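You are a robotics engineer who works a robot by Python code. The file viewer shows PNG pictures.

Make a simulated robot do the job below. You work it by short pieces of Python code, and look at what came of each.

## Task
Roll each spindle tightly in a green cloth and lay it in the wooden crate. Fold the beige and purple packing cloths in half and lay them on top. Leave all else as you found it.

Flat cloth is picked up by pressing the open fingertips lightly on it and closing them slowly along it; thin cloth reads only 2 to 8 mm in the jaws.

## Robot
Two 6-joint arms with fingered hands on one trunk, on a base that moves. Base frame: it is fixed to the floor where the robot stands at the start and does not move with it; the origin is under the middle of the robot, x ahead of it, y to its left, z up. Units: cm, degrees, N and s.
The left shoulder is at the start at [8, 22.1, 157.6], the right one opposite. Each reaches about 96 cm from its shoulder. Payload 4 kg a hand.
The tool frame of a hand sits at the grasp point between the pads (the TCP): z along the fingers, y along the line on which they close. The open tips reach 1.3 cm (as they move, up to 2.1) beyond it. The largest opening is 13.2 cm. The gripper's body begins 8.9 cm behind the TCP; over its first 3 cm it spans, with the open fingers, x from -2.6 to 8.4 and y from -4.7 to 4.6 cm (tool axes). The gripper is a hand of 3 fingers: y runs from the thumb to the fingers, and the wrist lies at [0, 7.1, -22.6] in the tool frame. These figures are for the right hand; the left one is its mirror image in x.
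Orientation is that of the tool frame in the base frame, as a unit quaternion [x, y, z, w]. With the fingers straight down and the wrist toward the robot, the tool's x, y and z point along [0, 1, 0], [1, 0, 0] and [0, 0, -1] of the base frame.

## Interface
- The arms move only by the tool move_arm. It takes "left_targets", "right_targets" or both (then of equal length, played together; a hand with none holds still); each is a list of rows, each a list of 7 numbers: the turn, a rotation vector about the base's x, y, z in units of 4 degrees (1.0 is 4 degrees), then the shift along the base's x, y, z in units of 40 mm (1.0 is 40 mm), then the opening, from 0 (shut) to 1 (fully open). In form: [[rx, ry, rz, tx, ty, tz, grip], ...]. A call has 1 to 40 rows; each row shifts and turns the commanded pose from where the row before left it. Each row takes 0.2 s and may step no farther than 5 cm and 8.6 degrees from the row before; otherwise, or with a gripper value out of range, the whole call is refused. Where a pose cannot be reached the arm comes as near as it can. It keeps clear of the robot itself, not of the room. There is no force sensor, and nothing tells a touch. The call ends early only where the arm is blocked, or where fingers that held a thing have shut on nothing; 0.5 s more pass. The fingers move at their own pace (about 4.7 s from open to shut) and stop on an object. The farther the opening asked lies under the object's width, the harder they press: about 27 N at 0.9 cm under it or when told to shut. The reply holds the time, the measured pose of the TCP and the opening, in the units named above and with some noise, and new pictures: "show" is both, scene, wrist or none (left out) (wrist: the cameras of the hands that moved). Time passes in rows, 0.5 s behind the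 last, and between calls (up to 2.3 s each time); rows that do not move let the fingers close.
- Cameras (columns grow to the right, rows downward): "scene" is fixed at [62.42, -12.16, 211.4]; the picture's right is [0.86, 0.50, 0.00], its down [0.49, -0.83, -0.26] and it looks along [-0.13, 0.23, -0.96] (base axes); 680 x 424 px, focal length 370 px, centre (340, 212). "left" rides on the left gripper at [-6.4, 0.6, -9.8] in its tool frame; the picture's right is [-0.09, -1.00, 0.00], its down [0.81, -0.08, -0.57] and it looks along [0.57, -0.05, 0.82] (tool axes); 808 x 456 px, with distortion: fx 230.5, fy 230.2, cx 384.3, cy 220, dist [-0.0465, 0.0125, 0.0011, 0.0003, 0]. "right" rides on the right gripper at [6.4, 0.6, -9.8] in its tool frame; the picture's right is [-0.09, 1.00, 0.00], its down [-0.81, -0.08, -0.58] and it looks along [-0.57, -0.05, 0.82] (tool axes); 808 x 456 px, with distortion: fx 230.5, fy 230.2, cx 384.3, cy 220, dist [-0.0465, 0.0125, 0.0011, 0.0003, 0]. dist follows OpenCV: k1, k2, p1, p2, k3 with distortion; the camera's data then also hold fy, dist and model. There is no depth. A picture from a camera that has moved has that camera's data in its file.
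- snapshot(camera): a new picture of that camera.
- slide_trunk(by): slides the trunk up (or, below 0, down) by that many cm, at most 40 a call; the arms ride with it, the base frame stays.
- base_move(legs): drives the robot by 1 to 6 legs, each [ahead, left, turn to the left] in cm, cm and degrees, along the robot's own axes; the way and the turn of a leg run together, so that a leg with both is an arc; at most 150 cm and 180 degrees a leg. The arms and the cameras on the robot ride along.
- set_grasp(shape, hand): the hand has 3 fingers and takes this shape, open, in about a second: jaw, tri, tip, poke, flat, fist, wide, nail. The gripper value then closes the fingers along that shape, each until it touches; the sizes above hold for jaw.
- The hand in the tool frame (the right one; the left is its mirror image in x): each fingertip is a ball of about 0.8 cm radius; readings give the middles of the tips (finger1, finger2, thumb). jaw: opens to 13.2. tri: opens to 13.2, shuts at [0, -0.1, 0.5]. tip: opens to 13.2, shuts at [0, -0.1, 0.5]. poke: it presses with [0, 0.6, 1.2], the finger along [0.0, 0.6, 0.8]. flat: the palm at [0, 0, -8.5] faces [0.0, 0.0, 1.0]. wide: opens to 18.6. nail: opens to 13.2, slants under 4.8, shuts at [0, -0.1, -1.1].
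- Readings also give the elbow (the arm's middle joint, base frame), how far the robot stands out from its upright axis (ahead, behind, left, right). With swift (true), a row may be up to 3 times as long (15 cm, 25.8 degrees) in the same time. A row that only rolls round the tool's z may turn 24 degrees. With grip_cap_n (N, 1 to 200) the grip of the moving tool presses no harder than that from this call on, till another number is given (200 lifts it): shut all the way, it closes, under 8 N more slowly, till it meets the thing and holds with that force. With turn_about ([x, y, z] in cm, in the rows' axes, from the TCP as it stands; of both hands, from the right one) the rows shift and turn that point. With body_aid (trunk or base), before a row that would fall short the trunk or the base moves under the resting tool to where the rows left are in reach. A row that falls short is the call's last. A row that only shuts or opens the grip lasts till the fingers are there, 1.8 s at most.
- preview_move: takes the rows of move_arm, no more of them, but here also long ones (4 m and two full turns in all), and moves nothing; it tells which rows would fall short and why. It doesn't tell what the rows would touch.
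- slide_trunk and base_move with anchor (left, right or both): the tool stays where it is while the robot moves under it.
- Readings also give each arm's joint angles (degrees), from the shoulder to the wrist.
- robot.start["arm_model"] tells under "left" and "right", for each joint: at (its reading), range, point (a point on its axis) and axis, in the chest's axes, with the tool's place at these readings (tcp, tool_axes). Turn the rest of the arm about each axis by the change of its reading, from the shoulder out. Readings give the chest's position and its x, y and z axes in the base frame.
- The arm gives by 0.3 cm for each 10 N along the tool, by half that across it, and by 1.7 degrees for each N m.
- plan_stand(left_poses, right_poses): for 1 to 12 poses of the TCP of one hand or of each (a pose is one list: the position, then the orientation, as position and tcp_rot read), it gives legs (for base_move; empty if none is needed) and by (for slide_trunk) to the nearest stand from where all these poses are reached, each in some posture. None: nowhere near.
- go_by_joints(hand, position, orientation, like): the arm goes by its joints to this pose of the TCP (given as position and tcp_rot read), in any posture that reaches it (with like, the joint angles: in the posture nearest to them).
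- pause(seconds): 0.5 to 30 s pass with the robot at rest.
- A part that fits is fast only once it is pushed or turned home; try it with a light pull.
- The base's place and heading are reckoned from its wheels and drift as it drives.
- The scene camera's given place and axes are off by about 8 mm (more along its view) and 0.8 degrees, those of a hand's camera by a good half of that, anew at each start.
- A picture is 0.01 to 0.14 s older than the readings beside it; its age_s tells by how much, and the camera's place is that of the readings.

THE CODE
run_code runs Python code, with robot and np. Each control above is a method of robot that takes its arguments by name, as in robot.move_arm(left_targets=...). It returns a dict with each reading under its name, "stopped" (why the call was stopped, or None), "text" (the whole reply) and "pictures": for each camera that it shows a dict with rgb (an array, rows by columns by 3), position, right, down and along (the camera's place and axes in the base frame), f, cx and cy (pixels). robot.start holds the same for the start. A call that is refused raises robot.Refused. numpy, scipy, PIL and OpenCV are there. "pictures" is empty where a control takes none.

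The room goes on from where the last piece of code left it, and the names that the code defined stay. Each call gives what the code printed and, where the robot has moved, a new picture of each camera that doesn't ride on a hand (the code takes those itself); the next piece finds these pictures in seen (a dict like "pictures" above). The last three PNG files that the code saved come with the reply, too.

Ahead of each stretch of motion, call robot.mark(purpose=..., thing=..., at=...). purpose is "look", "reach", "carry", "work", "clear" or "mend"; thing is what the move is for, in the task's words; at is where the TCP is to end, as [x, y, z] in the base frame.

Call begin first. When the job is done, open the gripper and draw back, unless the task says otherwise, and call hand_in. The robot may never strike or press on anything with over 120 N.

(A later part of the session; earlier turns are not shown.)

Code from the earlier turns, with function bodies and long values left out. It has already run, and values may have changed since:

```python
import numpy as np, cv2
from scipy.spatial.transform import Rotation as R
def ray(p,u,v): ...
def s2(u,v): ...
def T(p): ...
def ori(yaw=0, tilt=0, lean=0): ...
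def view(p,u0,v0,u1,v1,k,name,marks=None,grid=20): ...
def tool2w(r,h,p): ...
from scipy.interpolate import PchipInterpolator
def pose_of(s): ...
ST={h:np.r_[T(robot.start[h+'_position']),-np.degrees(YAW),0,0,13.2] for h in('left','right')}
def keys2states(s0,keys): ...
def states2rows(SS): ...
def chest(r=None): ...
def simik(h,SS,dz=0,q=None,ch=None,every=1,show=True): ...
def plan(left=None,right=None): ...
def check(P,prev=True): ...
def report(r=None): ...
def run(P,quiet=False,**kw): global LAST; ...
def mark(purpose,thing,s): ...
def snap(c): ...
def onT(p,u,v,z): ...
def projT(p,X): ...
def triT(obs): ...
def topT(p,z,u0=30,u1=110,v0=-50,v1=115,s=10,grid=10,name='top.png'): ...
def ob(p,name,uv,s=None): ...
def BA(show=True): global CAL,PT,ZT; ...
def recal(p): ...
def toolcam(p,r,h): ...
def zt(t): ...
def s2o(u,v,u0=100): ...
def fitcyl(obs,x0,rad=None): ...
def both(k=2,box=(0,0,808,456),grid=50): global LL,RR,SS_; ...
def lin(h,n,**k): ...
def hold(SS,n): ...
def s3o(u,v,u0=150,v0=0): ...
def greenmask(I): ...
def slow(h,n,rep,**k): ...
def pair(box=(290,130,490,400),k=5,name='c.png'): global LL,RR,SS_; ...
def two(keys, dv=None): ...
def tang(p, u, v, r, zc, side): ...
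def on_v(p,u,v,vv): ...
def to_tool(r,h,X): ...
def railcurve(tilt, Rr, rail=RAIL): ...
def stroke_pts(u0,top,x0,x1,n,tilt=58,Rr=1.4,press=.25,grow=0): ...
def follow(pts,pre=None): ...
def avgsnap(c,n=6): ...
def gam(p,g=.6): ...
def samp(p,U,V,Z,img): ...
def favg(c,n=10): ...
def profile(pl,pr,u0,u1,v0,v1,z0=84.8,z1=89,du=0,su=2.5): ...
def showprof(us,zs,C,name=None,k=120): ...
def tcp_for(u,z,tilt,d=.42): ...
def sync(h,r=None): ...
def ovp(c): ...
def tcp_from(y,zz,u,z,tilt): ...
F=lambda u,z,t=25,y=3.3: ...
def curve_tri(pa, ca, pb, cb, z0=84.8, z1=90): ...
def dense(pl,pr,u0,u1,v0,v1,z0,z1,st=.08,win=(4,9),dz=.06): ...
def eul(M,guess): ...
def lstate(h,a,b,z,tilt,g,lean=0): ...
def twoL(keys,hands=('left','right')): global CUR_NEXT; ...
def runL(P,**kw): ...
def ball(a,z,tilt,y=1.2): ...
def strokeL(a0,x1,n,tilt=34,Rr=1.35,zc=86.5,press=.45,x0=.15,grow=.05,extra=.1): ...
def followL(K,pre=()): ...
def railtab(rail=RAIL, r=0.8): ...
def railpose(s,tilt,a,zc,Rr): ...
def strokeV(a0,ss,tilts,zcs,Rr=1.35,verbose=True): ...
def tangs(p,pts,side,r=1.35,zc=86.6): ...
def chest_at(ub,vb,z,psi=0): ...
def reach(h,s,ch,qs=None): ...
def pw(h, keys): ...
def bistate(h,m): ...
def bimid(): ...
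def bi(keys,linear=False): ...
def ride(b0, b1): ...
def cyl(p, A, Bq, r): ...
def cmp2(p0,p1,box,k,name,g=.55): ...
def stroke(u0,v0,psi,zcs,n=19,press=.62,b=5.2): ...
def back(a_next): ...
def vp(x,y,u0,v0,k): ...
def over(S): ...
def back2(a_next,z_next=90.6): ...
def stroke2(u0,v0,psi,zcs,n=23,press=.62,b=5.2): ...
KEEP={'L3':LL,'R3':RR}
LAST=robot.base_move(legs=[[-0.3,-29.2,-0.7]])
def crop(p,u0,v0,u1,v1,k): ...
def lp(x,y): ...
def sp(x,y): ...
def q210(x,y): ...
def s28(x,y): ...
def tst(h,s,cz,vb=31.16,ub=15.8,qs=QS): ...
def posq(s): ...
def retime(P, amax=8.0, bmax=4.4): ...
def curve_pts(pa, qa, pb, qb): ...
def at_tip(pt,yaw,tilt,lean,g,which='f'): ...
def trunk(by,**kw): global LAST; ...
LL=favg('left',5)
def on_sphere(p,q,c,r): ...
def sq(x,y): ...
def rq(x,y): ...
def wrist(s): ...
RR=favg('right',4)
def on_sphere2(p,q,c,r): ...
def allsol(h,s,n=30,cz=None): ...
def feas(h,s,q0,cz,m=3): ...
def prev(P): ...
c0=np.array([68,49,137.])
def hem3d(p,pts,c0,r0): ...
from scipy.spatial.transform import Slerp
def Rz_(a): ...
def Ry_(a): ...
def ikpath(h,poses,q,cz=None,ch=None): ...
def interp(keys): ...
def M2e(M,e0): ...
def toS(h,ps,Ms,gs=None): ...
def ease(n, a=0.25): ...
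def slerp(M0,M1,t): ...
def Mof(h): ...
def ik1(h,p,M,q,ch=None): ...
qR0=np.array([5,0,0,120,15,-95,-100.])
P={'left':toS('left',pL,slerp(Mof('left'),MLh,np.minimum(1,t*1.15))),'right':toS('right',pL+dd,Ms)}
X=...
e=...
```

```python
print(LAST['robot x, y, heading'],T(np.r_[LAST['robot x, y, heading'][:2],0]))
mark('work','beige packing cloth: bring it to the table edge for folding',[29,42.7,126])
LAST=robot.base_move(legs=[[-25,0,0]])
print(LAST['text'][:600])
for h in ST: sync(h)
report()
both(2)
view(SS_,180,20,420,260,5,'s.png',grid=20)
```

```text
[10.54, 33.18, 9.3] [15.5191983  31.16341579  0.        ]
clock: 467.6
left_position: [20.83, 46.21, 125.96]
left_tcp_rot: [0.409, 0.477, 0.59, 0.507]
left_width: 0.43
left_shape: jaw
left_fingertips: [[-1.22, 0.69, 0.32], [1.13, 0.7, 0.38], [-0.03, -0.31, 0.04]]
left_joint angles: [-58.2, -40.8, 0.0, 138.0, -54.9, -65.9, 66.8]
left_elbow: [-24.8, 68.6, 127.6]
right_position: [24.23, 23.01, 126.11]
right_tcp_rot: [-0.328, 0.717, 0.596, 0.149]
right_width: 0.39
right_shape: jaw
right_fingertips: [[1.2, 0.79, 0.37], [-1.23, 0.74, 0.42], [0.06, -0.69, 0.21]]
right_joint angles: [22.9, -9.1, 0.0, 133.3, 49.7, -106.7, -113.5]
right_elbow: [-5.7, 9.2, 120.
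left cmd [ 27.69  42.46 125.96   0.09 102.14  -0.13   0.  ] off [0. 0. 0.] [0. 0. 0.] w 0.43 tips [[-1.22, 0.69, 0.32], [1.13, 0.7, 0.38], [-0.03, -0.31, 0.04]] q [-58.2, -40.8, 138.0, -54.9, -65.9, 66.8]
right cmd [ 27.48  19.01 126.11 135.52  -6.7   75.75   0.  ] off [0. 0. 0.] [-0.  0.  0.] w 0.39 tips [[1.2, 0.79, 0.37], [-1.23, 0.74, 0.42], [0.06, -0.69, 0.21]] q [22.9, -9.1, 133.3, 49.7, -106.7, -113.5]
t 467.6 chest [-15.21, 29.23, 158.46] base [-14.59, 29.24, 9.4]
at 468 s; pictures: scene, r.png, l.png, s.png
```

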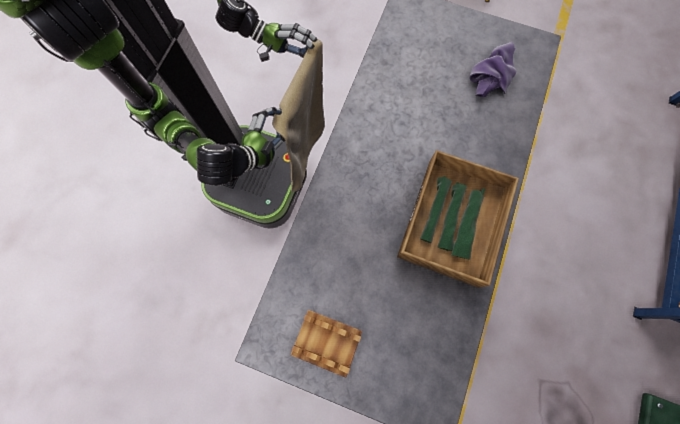

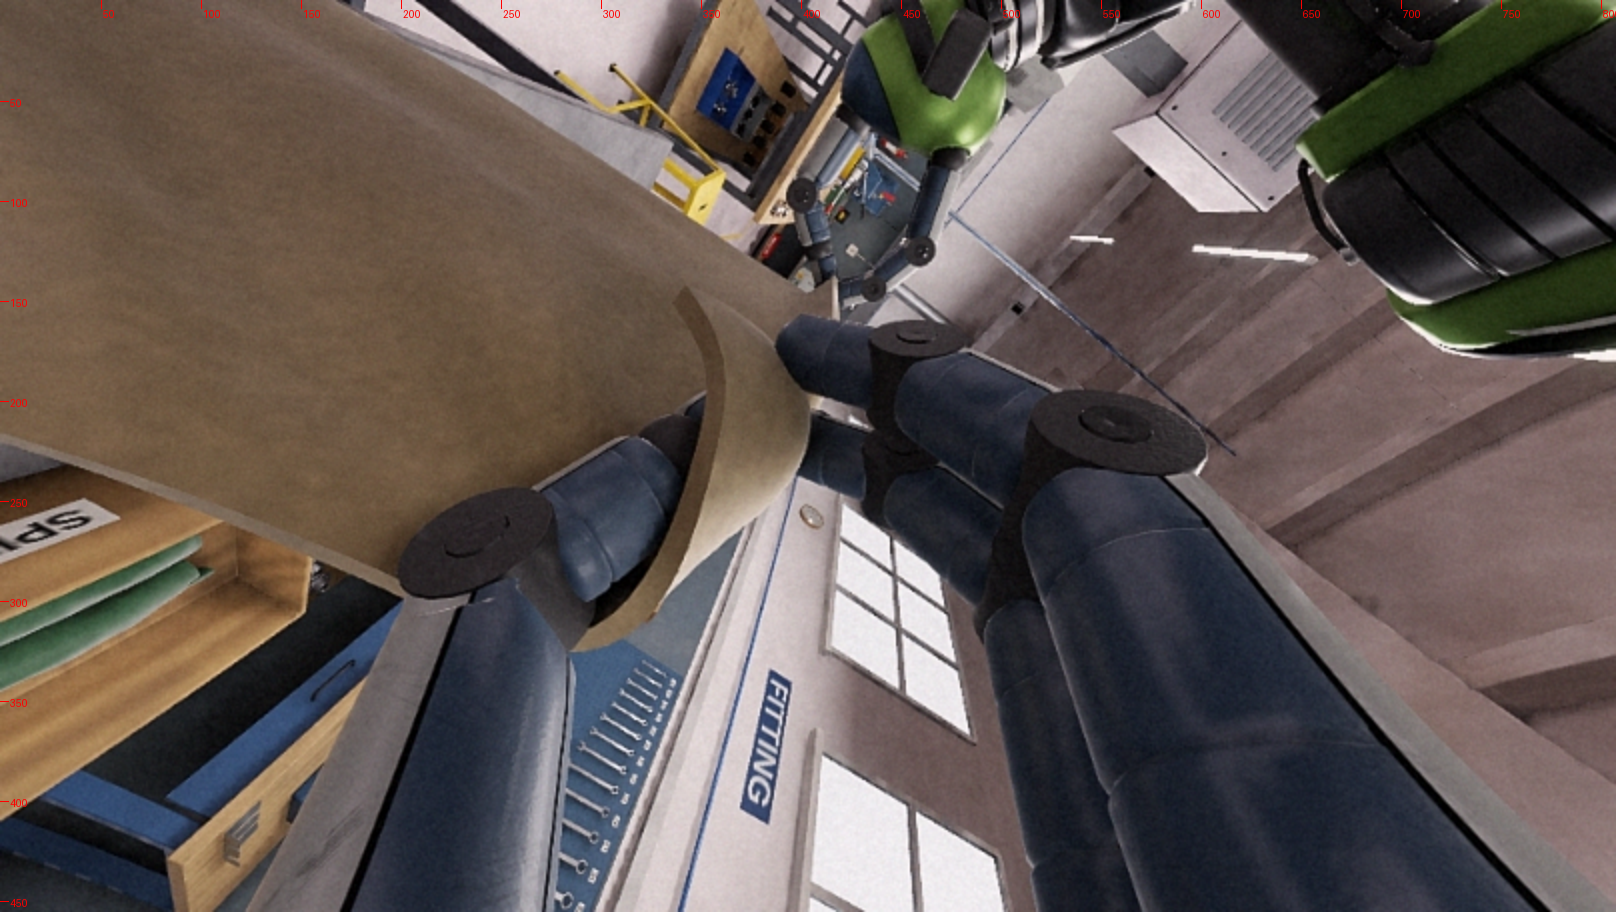

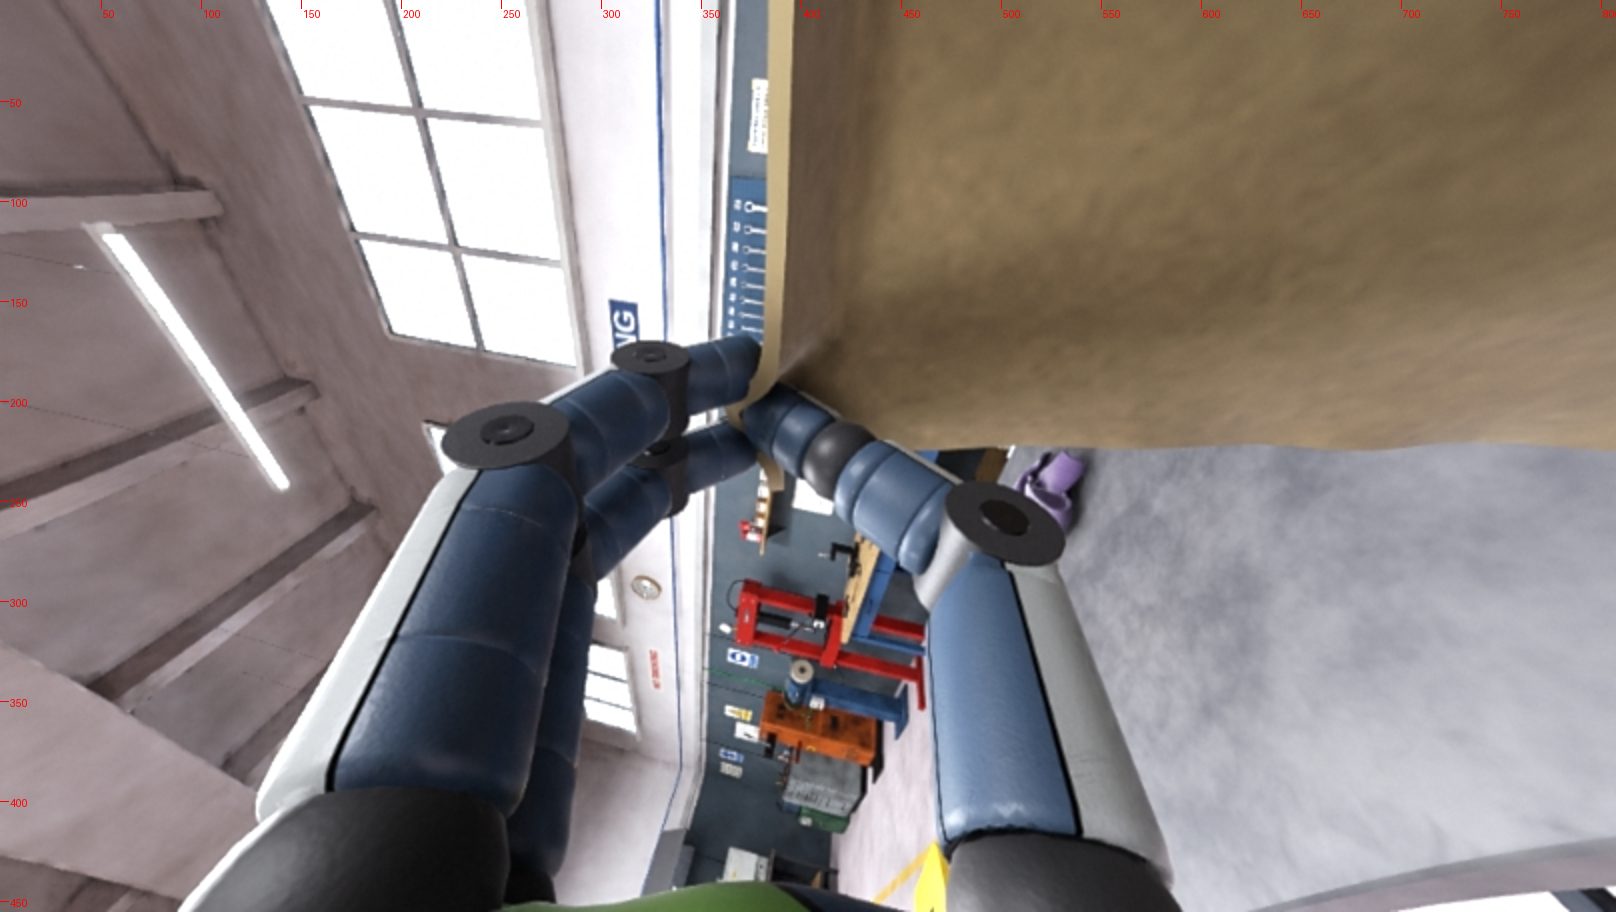

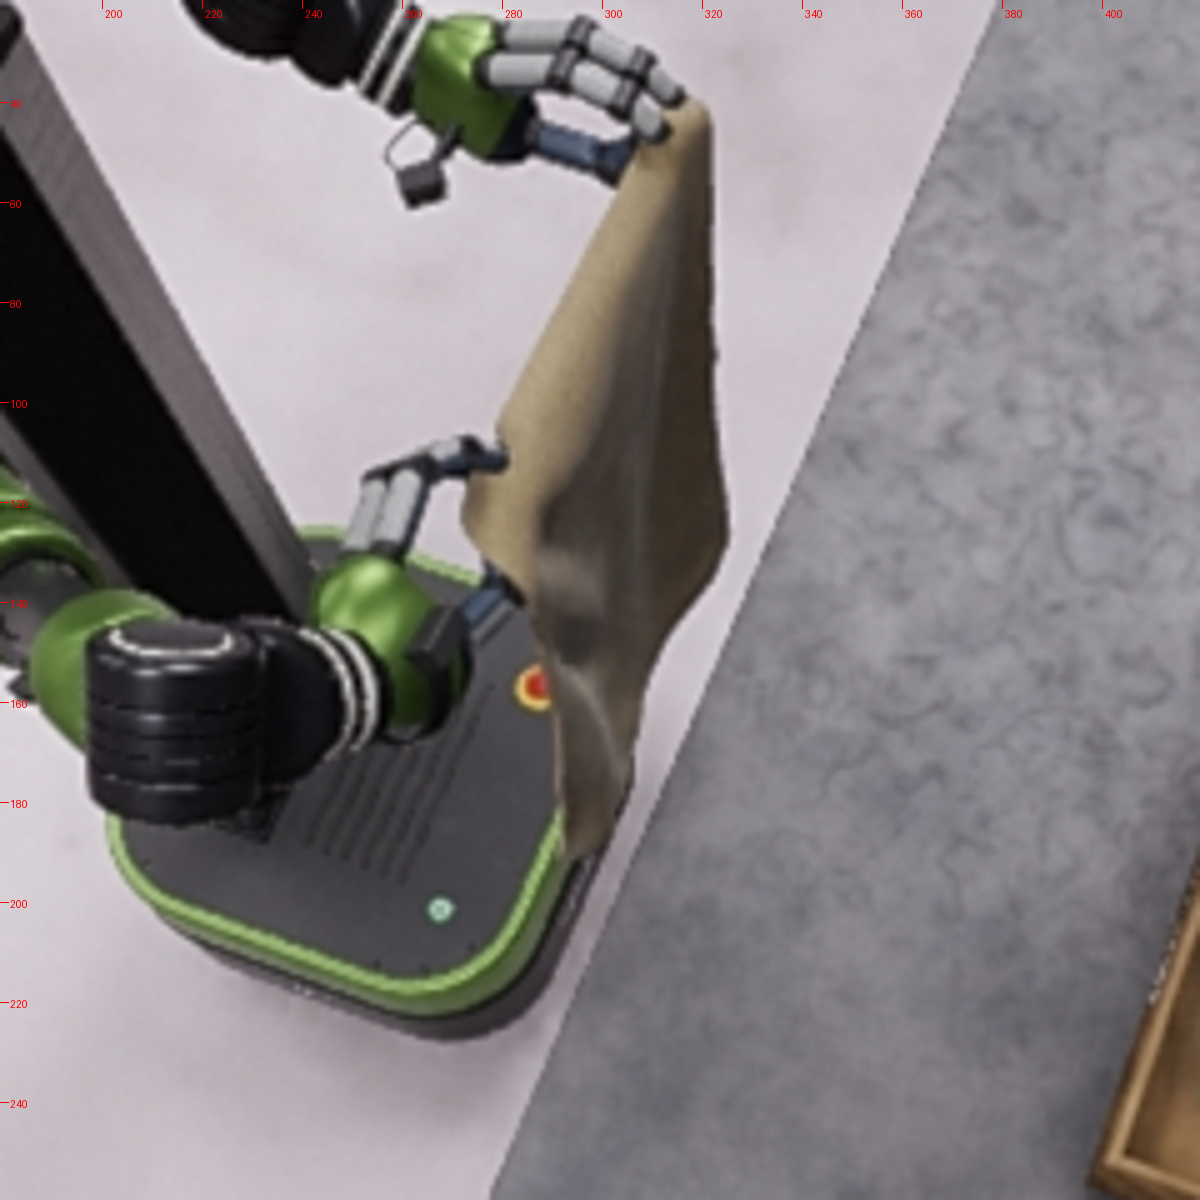

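```python
r=robot.snapshot(camera='scene');print([k for k in r.keys()]);print(r.get('left_position'),r.get('chest position'),r.get('clock'))
both(2)
view(SS_,250,20,350,210,6,'s.png',grid=10)
print(T(LL['position']),T(RR['position']))
```

```text
['stopped', 'text', 'taken', 'pictures']
None None None
[ 18.42756602  36.27671775 124.13529837] [ 23.97329985   9.85576748 124.92779976]
at 470 s; pictures: r.png, l.png, s.png
```

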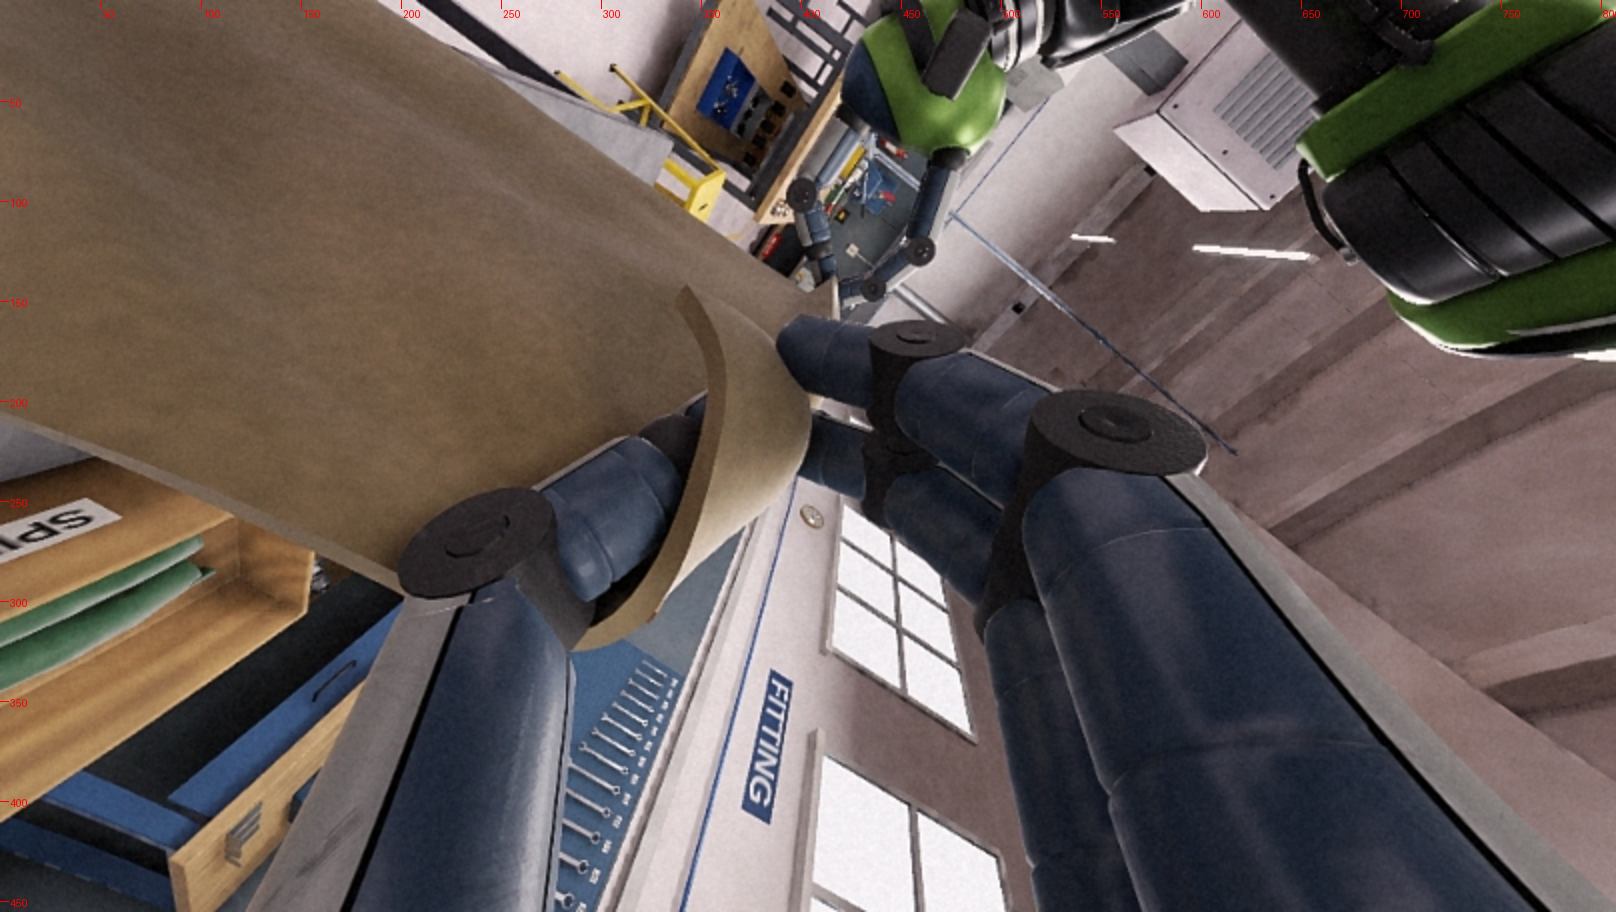

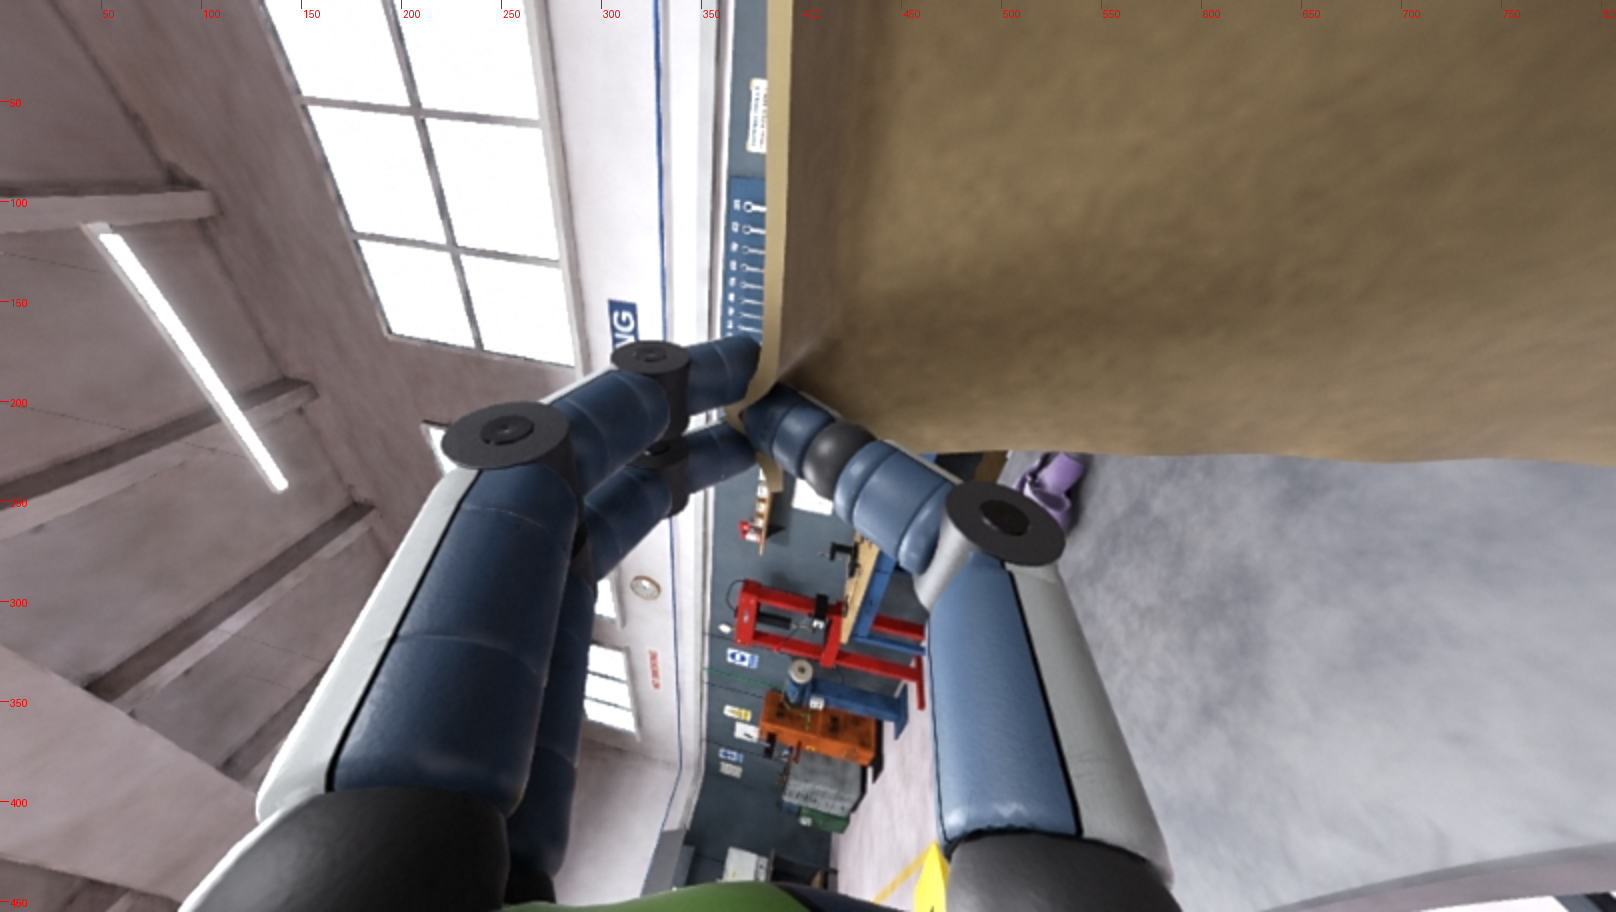

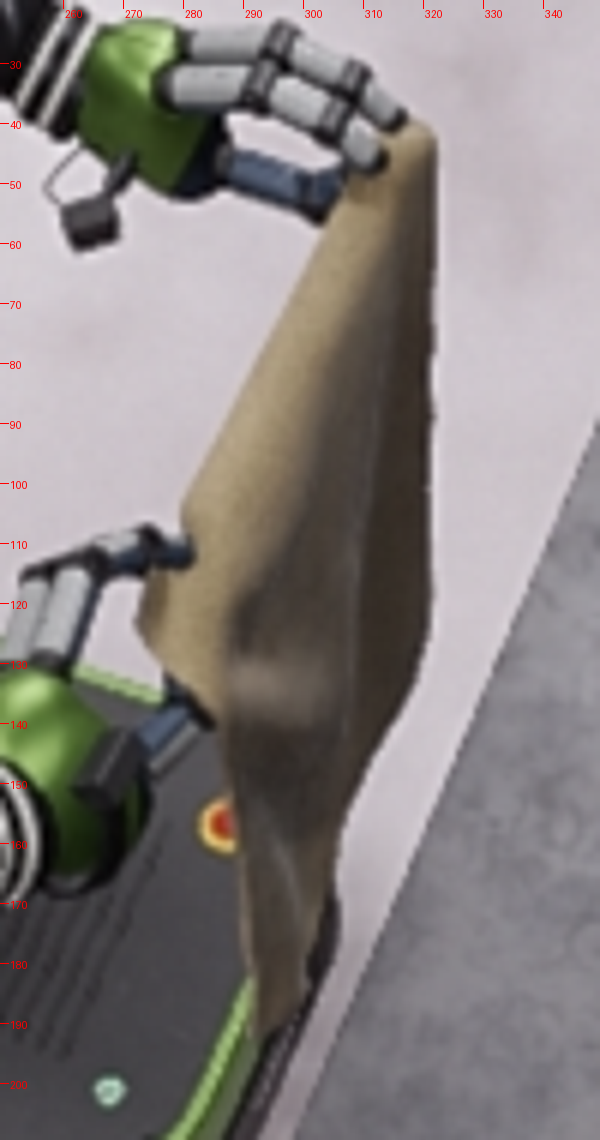

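```python
for nm,q in (('BR',(293,192.5)),('BL',(321,124)),('mid',(306,158))):
    print(nm,[onT(SS_,*q,z).round(1).tolist() for z in (84,87,90,93)])
print(projT(SS_,ST['left'][:3]),projT(SS_,ST['right'][:3]))
for q in [(780,270),(600,150),(375,0)]:
    o,d=ray(RR,*s2(*q));o=T(o);d=T(d);print('R left hem',q,[(o+d*(v-o[1])/d[1]).round(1).tolist() for v in (39,42,45)])
for q in [(900,452),(1200,455),(1610,465)]:
    o,d=ray(LL,*s2(*q));o=T(o);d=T(d);print(q,[(o+d*(u-o[0])/d[0]).round(1).tolist() for u in (29,30,31)])
print([onT(SS_,*q,85).round(1) for q in [vp(598,425,250,20,6),vp(295,1138,250,20,6)]])
print('table edge from left cam',[onT(LL,*s2(*q),85).round(1) for q in [(1250,908),(1610,842)]])
```

```text
BR [[29.9, 11.5, 84.0], [30.7, 10.8, 87.0], [31.4, 10.0, 90.0], [32.1, 9.2, 93.0]]
BL [[29.1, 40.6, 84.0], [29.8, 39.1, 87.0], [30.6, 37.7, 90.0], [31.3, 36.2, 93.0]]
mid [[29.1, 25.6, 84.0], [29.9, 24.5, 87.0], [30.6, 23.4, 90.0], [31.4, 22.3, 93.0]]
[[311.51760435  41.32759064]] [[275.97121101 112.53595078]]
R left hem (780, 270) [[28.9, 39.0, 122.6], [29.4, 42.0, 122.4], [30.0, 45.0, 122.1]]
R left hem (600, 150) [[29.6, 39.0, 109.9], [30.2, 42.0, 108.3], [30.8, 45.0, 106.8]]
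R left hem (375, 0) [[30.4, 39.0, 94.7], [31.0, 42.0, 91.6], [31.7, 45.0, 88.5]]
(900, 452) [[29.0, 43.2, 122.0], [30.0, 43.8, 121.8], [31.0, 44.5, 121.7]]
(1200, 455) [[29.0, 41.6, 115.3], [30.0, 42.1, 114.4], [31.0, 42.6, 113.6]]
(1610, 465) [[29.0, 40.2, 108.7], [30.0, 40.5, 107.3], [31.0, 40.9, 105.8]]
[array([34.2, 57.5, 85. ]), array([34.5,  6.3, 85. ])]
table edge from left cam [array([34.2, 81.3, 85. ]), array([33.9, 59.9, 85. ])]
at 470 s; pictures: none, as the robot has not moved
```

```python
def bipath(keysL,keysR,ts):
    # keys: list of (p,M); first key = current pose is added; ts: cumulative rows
    out={}
    for h,ks in (('left',keysL),('right',keysR)):
        if ks is None: continue
        tt=np.r_[0,ts].astype(float);n=int(tt[-1]);x=ease(n,min(.25,3/n))*n
        ps=np.array([ST[h][:3]]+[k[0] for k in ks],float);Ms=[Mof(h)]+[k[1] for k in ks]
        gs=np.array([ST[h][6]]+[(k[2] if len(k)>2 else ST[h][6]) for k in ks],float)
        out[h]=toS(h,PchipInterpolator(tt,ps)(x),Slerp(tt,R.from_matrix(Ms))(np.clip(x,0,tt[-1])).as_matrix(),np.interp(x,tt,gs))
    return out
def MR(az,tl,ry): return Ry_(ry)@Rz_(az)@ori(0,tl,0)
P=bipath([([31,42.5,119],ori(0,98,0)),([37.5,42.5,114.5],ori(0,88,0)),([44,42.5,108.5],ori(0,78,0))],
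         [([31,19.4,116.2],MR(105,78,33)),([37.5,19.2,111.8],MR(117,73,25)),([44,19.0,106.2],MR(128,68,17))],[7,13,20])
print(check(P,False),prev(P))
```

```text
left 20 rows, max turn 1.9, max shift 1.6
left ik err max 0.00 at 2 min [-57. -40. 109. -54. -65.  26.] max [-23. -15. 138. -16. -53.  66.] step [3. 2. 2. 4. 2. 5.] end [-23. -15. 109. -16. -60.  26.]
right 20 rows, max turn 2.8, max shift 1.9
right ik err max 0.00 at 2 min [   5.   -9.   68.   22. -107. -135.] max [  23.   24.  133.   49.  -95. -113.] step [1. 3. 5. 2. 2. 2.] end [   5.   24.   68.   22.  -95. -135.]
True ['every row is in reach']
at 472 s; pictures: scene
```

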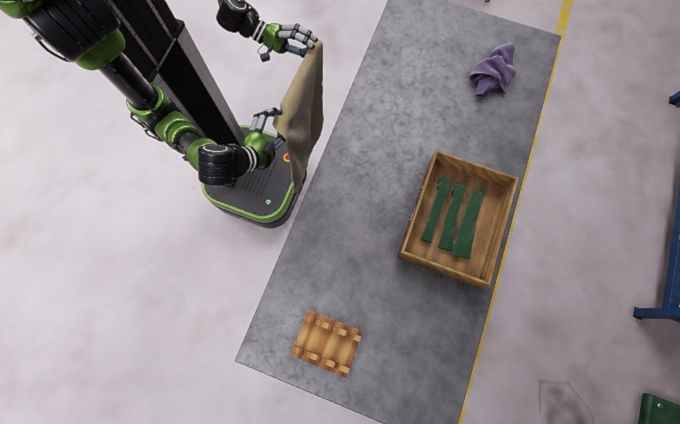

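```python
P=bipath([([30.5,42.5,119],ori(0,98,0)),([37.5,42.5,114.5],ori(0,88,0)),([44,42.5,108.5],ori(0,78,0))],
         [([30.5,19.4,116.2],MR(105,78,33)),([37.5,19.2,112],MR(117,73,25)),([44,19.0,106.8],MR(128,68,17))],[7,13,20])
print(check(P,False),prev(P))
mark('work','beige packing cloth: lay its lower half on the table',P['left'][-1])
run(P,grip_cap_n=15)
both(2)
view(SS_,260,40,420,240,6,'s.png',grid=20)
```

```text
left 20 rows, max turn 1.9, max shift 1.8
left ik err max 0.00 at 2 min [-57. -40. 109. -54. -65.  26.] max [-23. -15. 138. -16. -53.  67.] step [4. 2. 2. 5. 2. 5.] end [-23. -15. 109. -16. -60.  26.]
right 20 rows, max turn 2.8, max shift 1.9
right ik err max 0.00 at 1 min [   5.  -10.   69.   22. -107. -134.] max [  23.   24.  133.   49.  -96. -113.] step [2. 3. 5. 2. 2. 2.] end [   5.   24.   69.   22.  -96. -134.]
True ['every row is in reach']
left cmd [ 44.   42.5 108.5   0.   78.    0.    0. ] off [ 0.23 -0.05 -0.06] [-0.   0.5 -0.1] w 0.43 tips [[-1.22, 0.69, 0.32], [1.13, 0.7, 0.38], [-0.03, -0.31, 0.04]] q [-22.9, -15.4, 110.1, -15.6, -60.1, 26.0]
right cmd [ 44.    19.   106.8  154.38 -39.73  46.94   0.  ] off [ 0.27  0.05 -0.07] [-0.1 -0.1 -0.1] w 0.35 tips [[1.2, 0.79, 0.37], [-1.23, 0.74, 0.42], [0.06, -0.69, 0.21]] q [5.2, 23.3, 71.4, 21.6, -96.9, -133.9]
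t 479.9 chest [-14.69, 29.24, 158.46] base [-14.57, 29.25, 9.4]
at 480 s; pictures: scene, r.png, l.png, s.png
```

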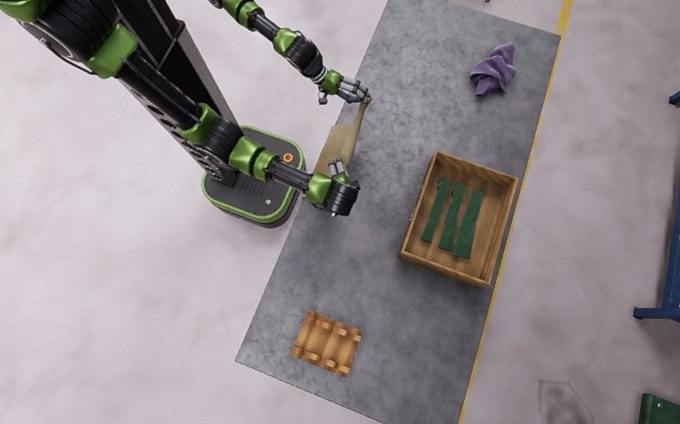

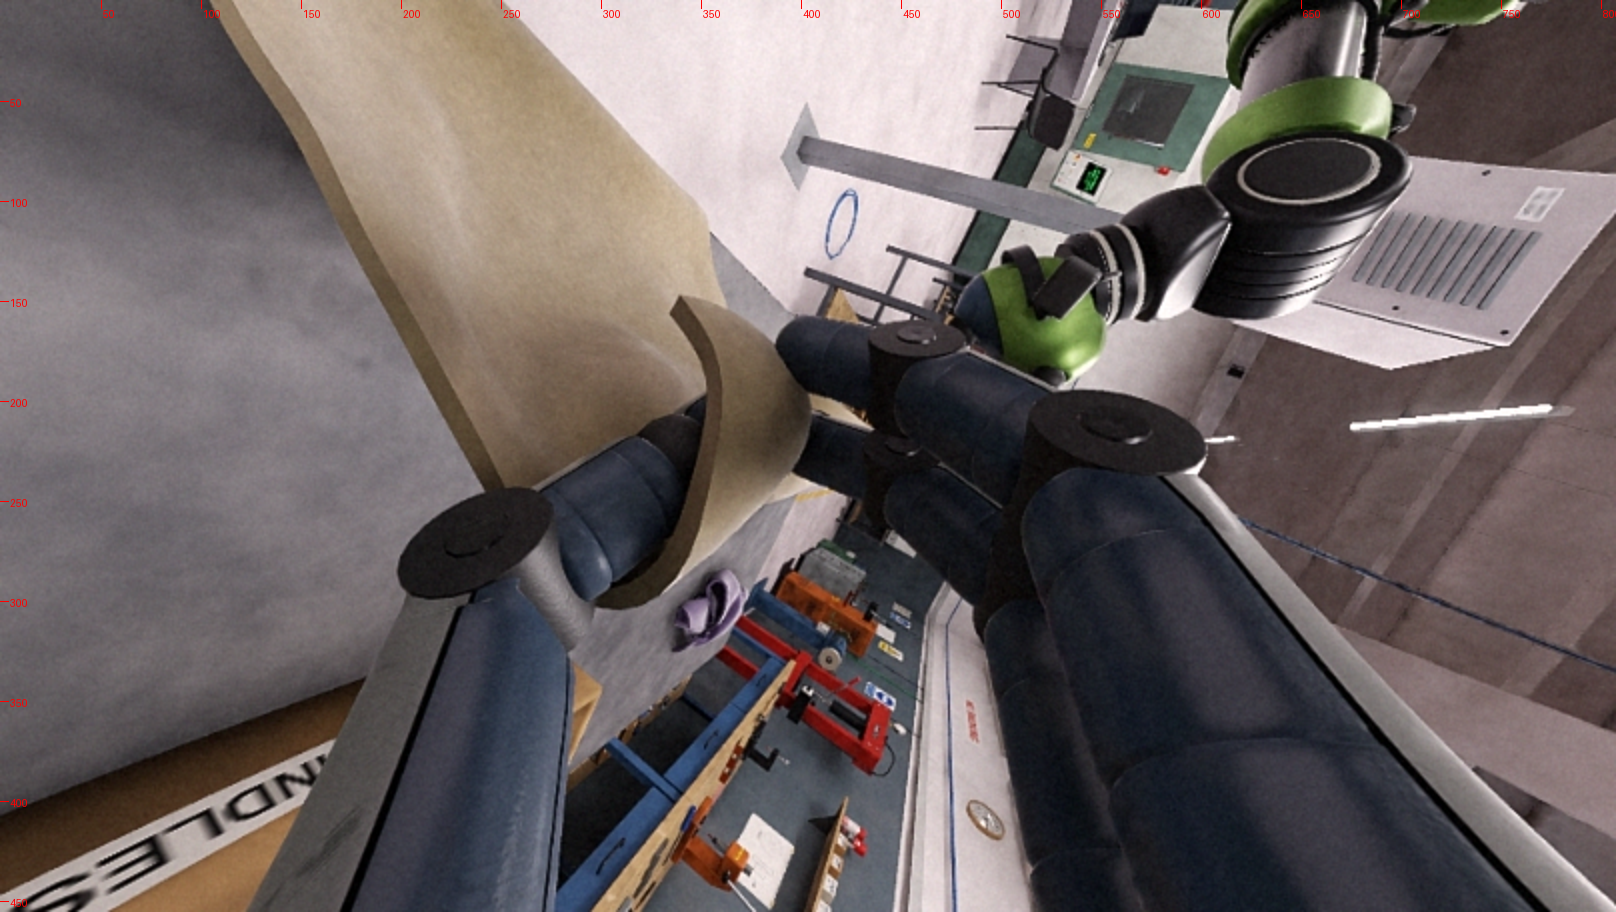

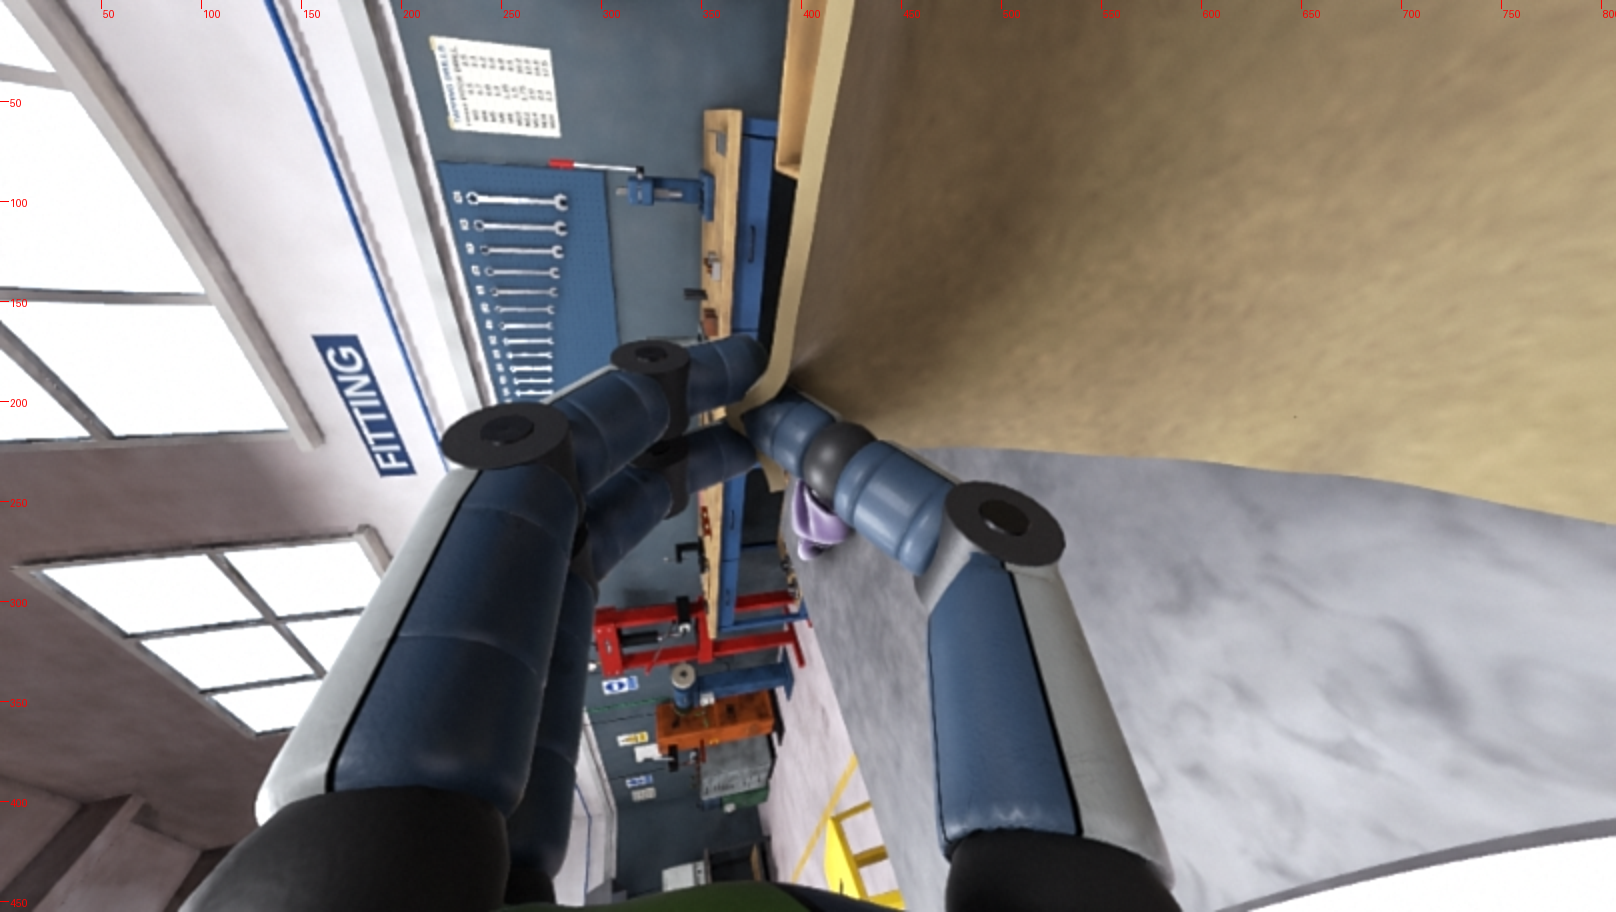

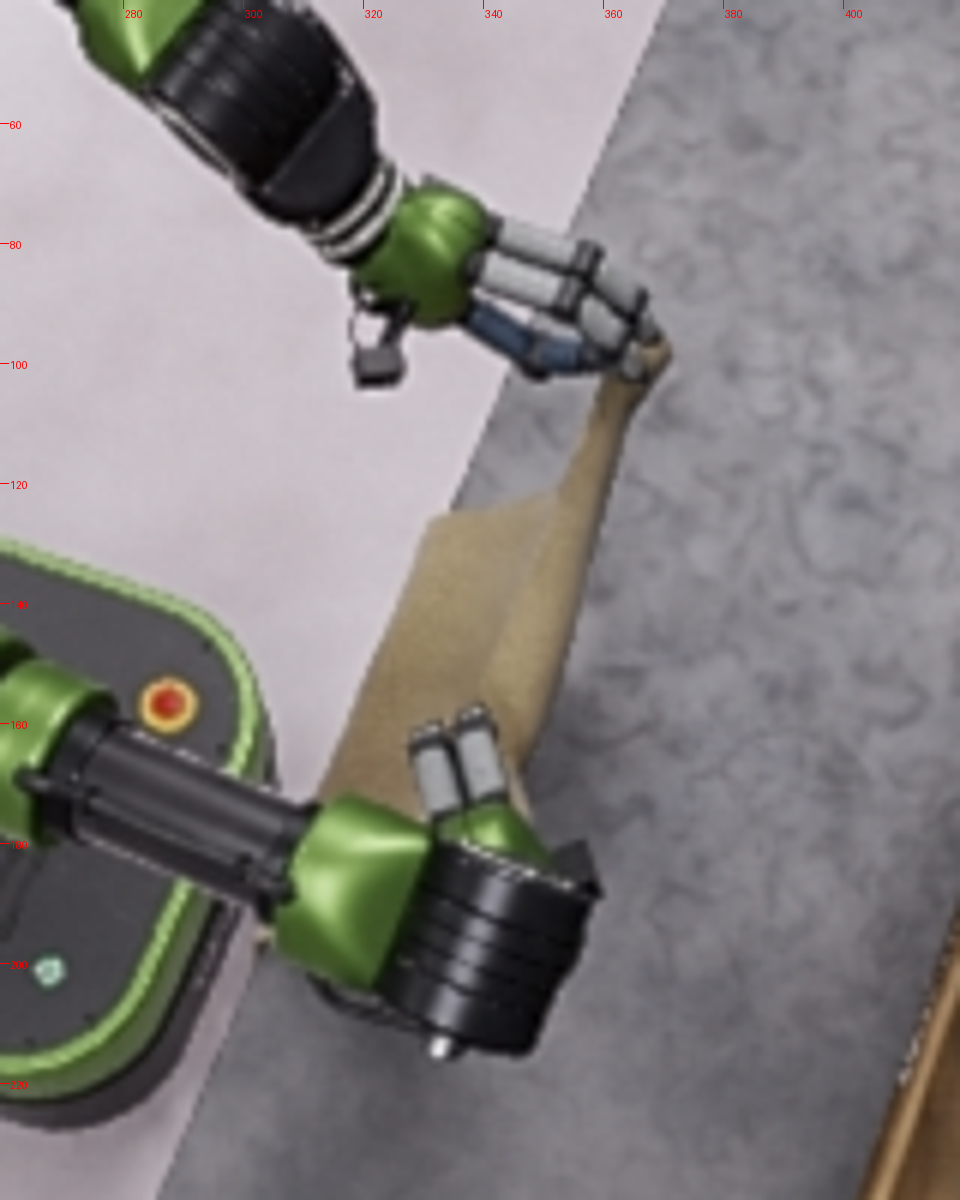

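```python
P=bipath([([52,42.5,113],ori(0,72,0))],[([52,18.6,111.5],MR(128,68,20))],[9])
print(check(P,False),prev(P))
mark('work','beige packing cloth: lay its lower half on the table',P['left'][-1])
run(P,grip_cap_n=15)
both(2)
view(SS_,260,40,420,240,6,'s.png',grid=20)
```

```text
left 9 rows, max turn 0.9, max shift 1.3
left ik err max 0.00 at 9 min [-23. -15. 107. -16. -75.  17.] max [-17.  -1. 110.  -9. -59.  26.] step [1. 2. 1. 1. 2. 2.] end [-17.  -1. 107.  -9. -75.  17.]
right 9 rows, max turn 0.4, max shift 1.4
right ik err max 0.00 at 1 min [   5.   24.   57.   22.  -97. -135.] max [   5.   37.   71.   22.  -94. -134.] step [0. 2. 2. 0. 1. 0.] end [   5.   37.   57.   22.  -94. -135.]
True ['every row is in reach']
left cmd [ 52.   42.5 113.   -0.   72.   -0.    0. ] off [ 0.2  -0.05 -0.1 ] [ 0.2  0.1 -0.3] w 0.43 tips [[-1.22, 0.69, 0.32], [1.13, 0.7, 0.38], [-0.03, -0.31, 0.04]] q [-17.4, -1.6, 107.7, -9.2, -75.4, 16.6]
right cmd [ 52.    18.6  111.5  154.38 -36.73  46.94   0.  ] off [ 0.3   0.02 -0.12] [0.2 0.3 0.1] w 0.35 tips [[1.2, 0.79, 0.37], [-1.23, 0.74, 0.42], [0.06, -0.69, 0.21]] q [5.1, 36.8, 57.4, 22.1, -94.1, -135.0]
t 482.1 chest [-14.56, 29.24, 158.46] base [-14.57, 29.25, 9.4]
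at 482 s; pictures: scene, r.png, l.png, s.png
```

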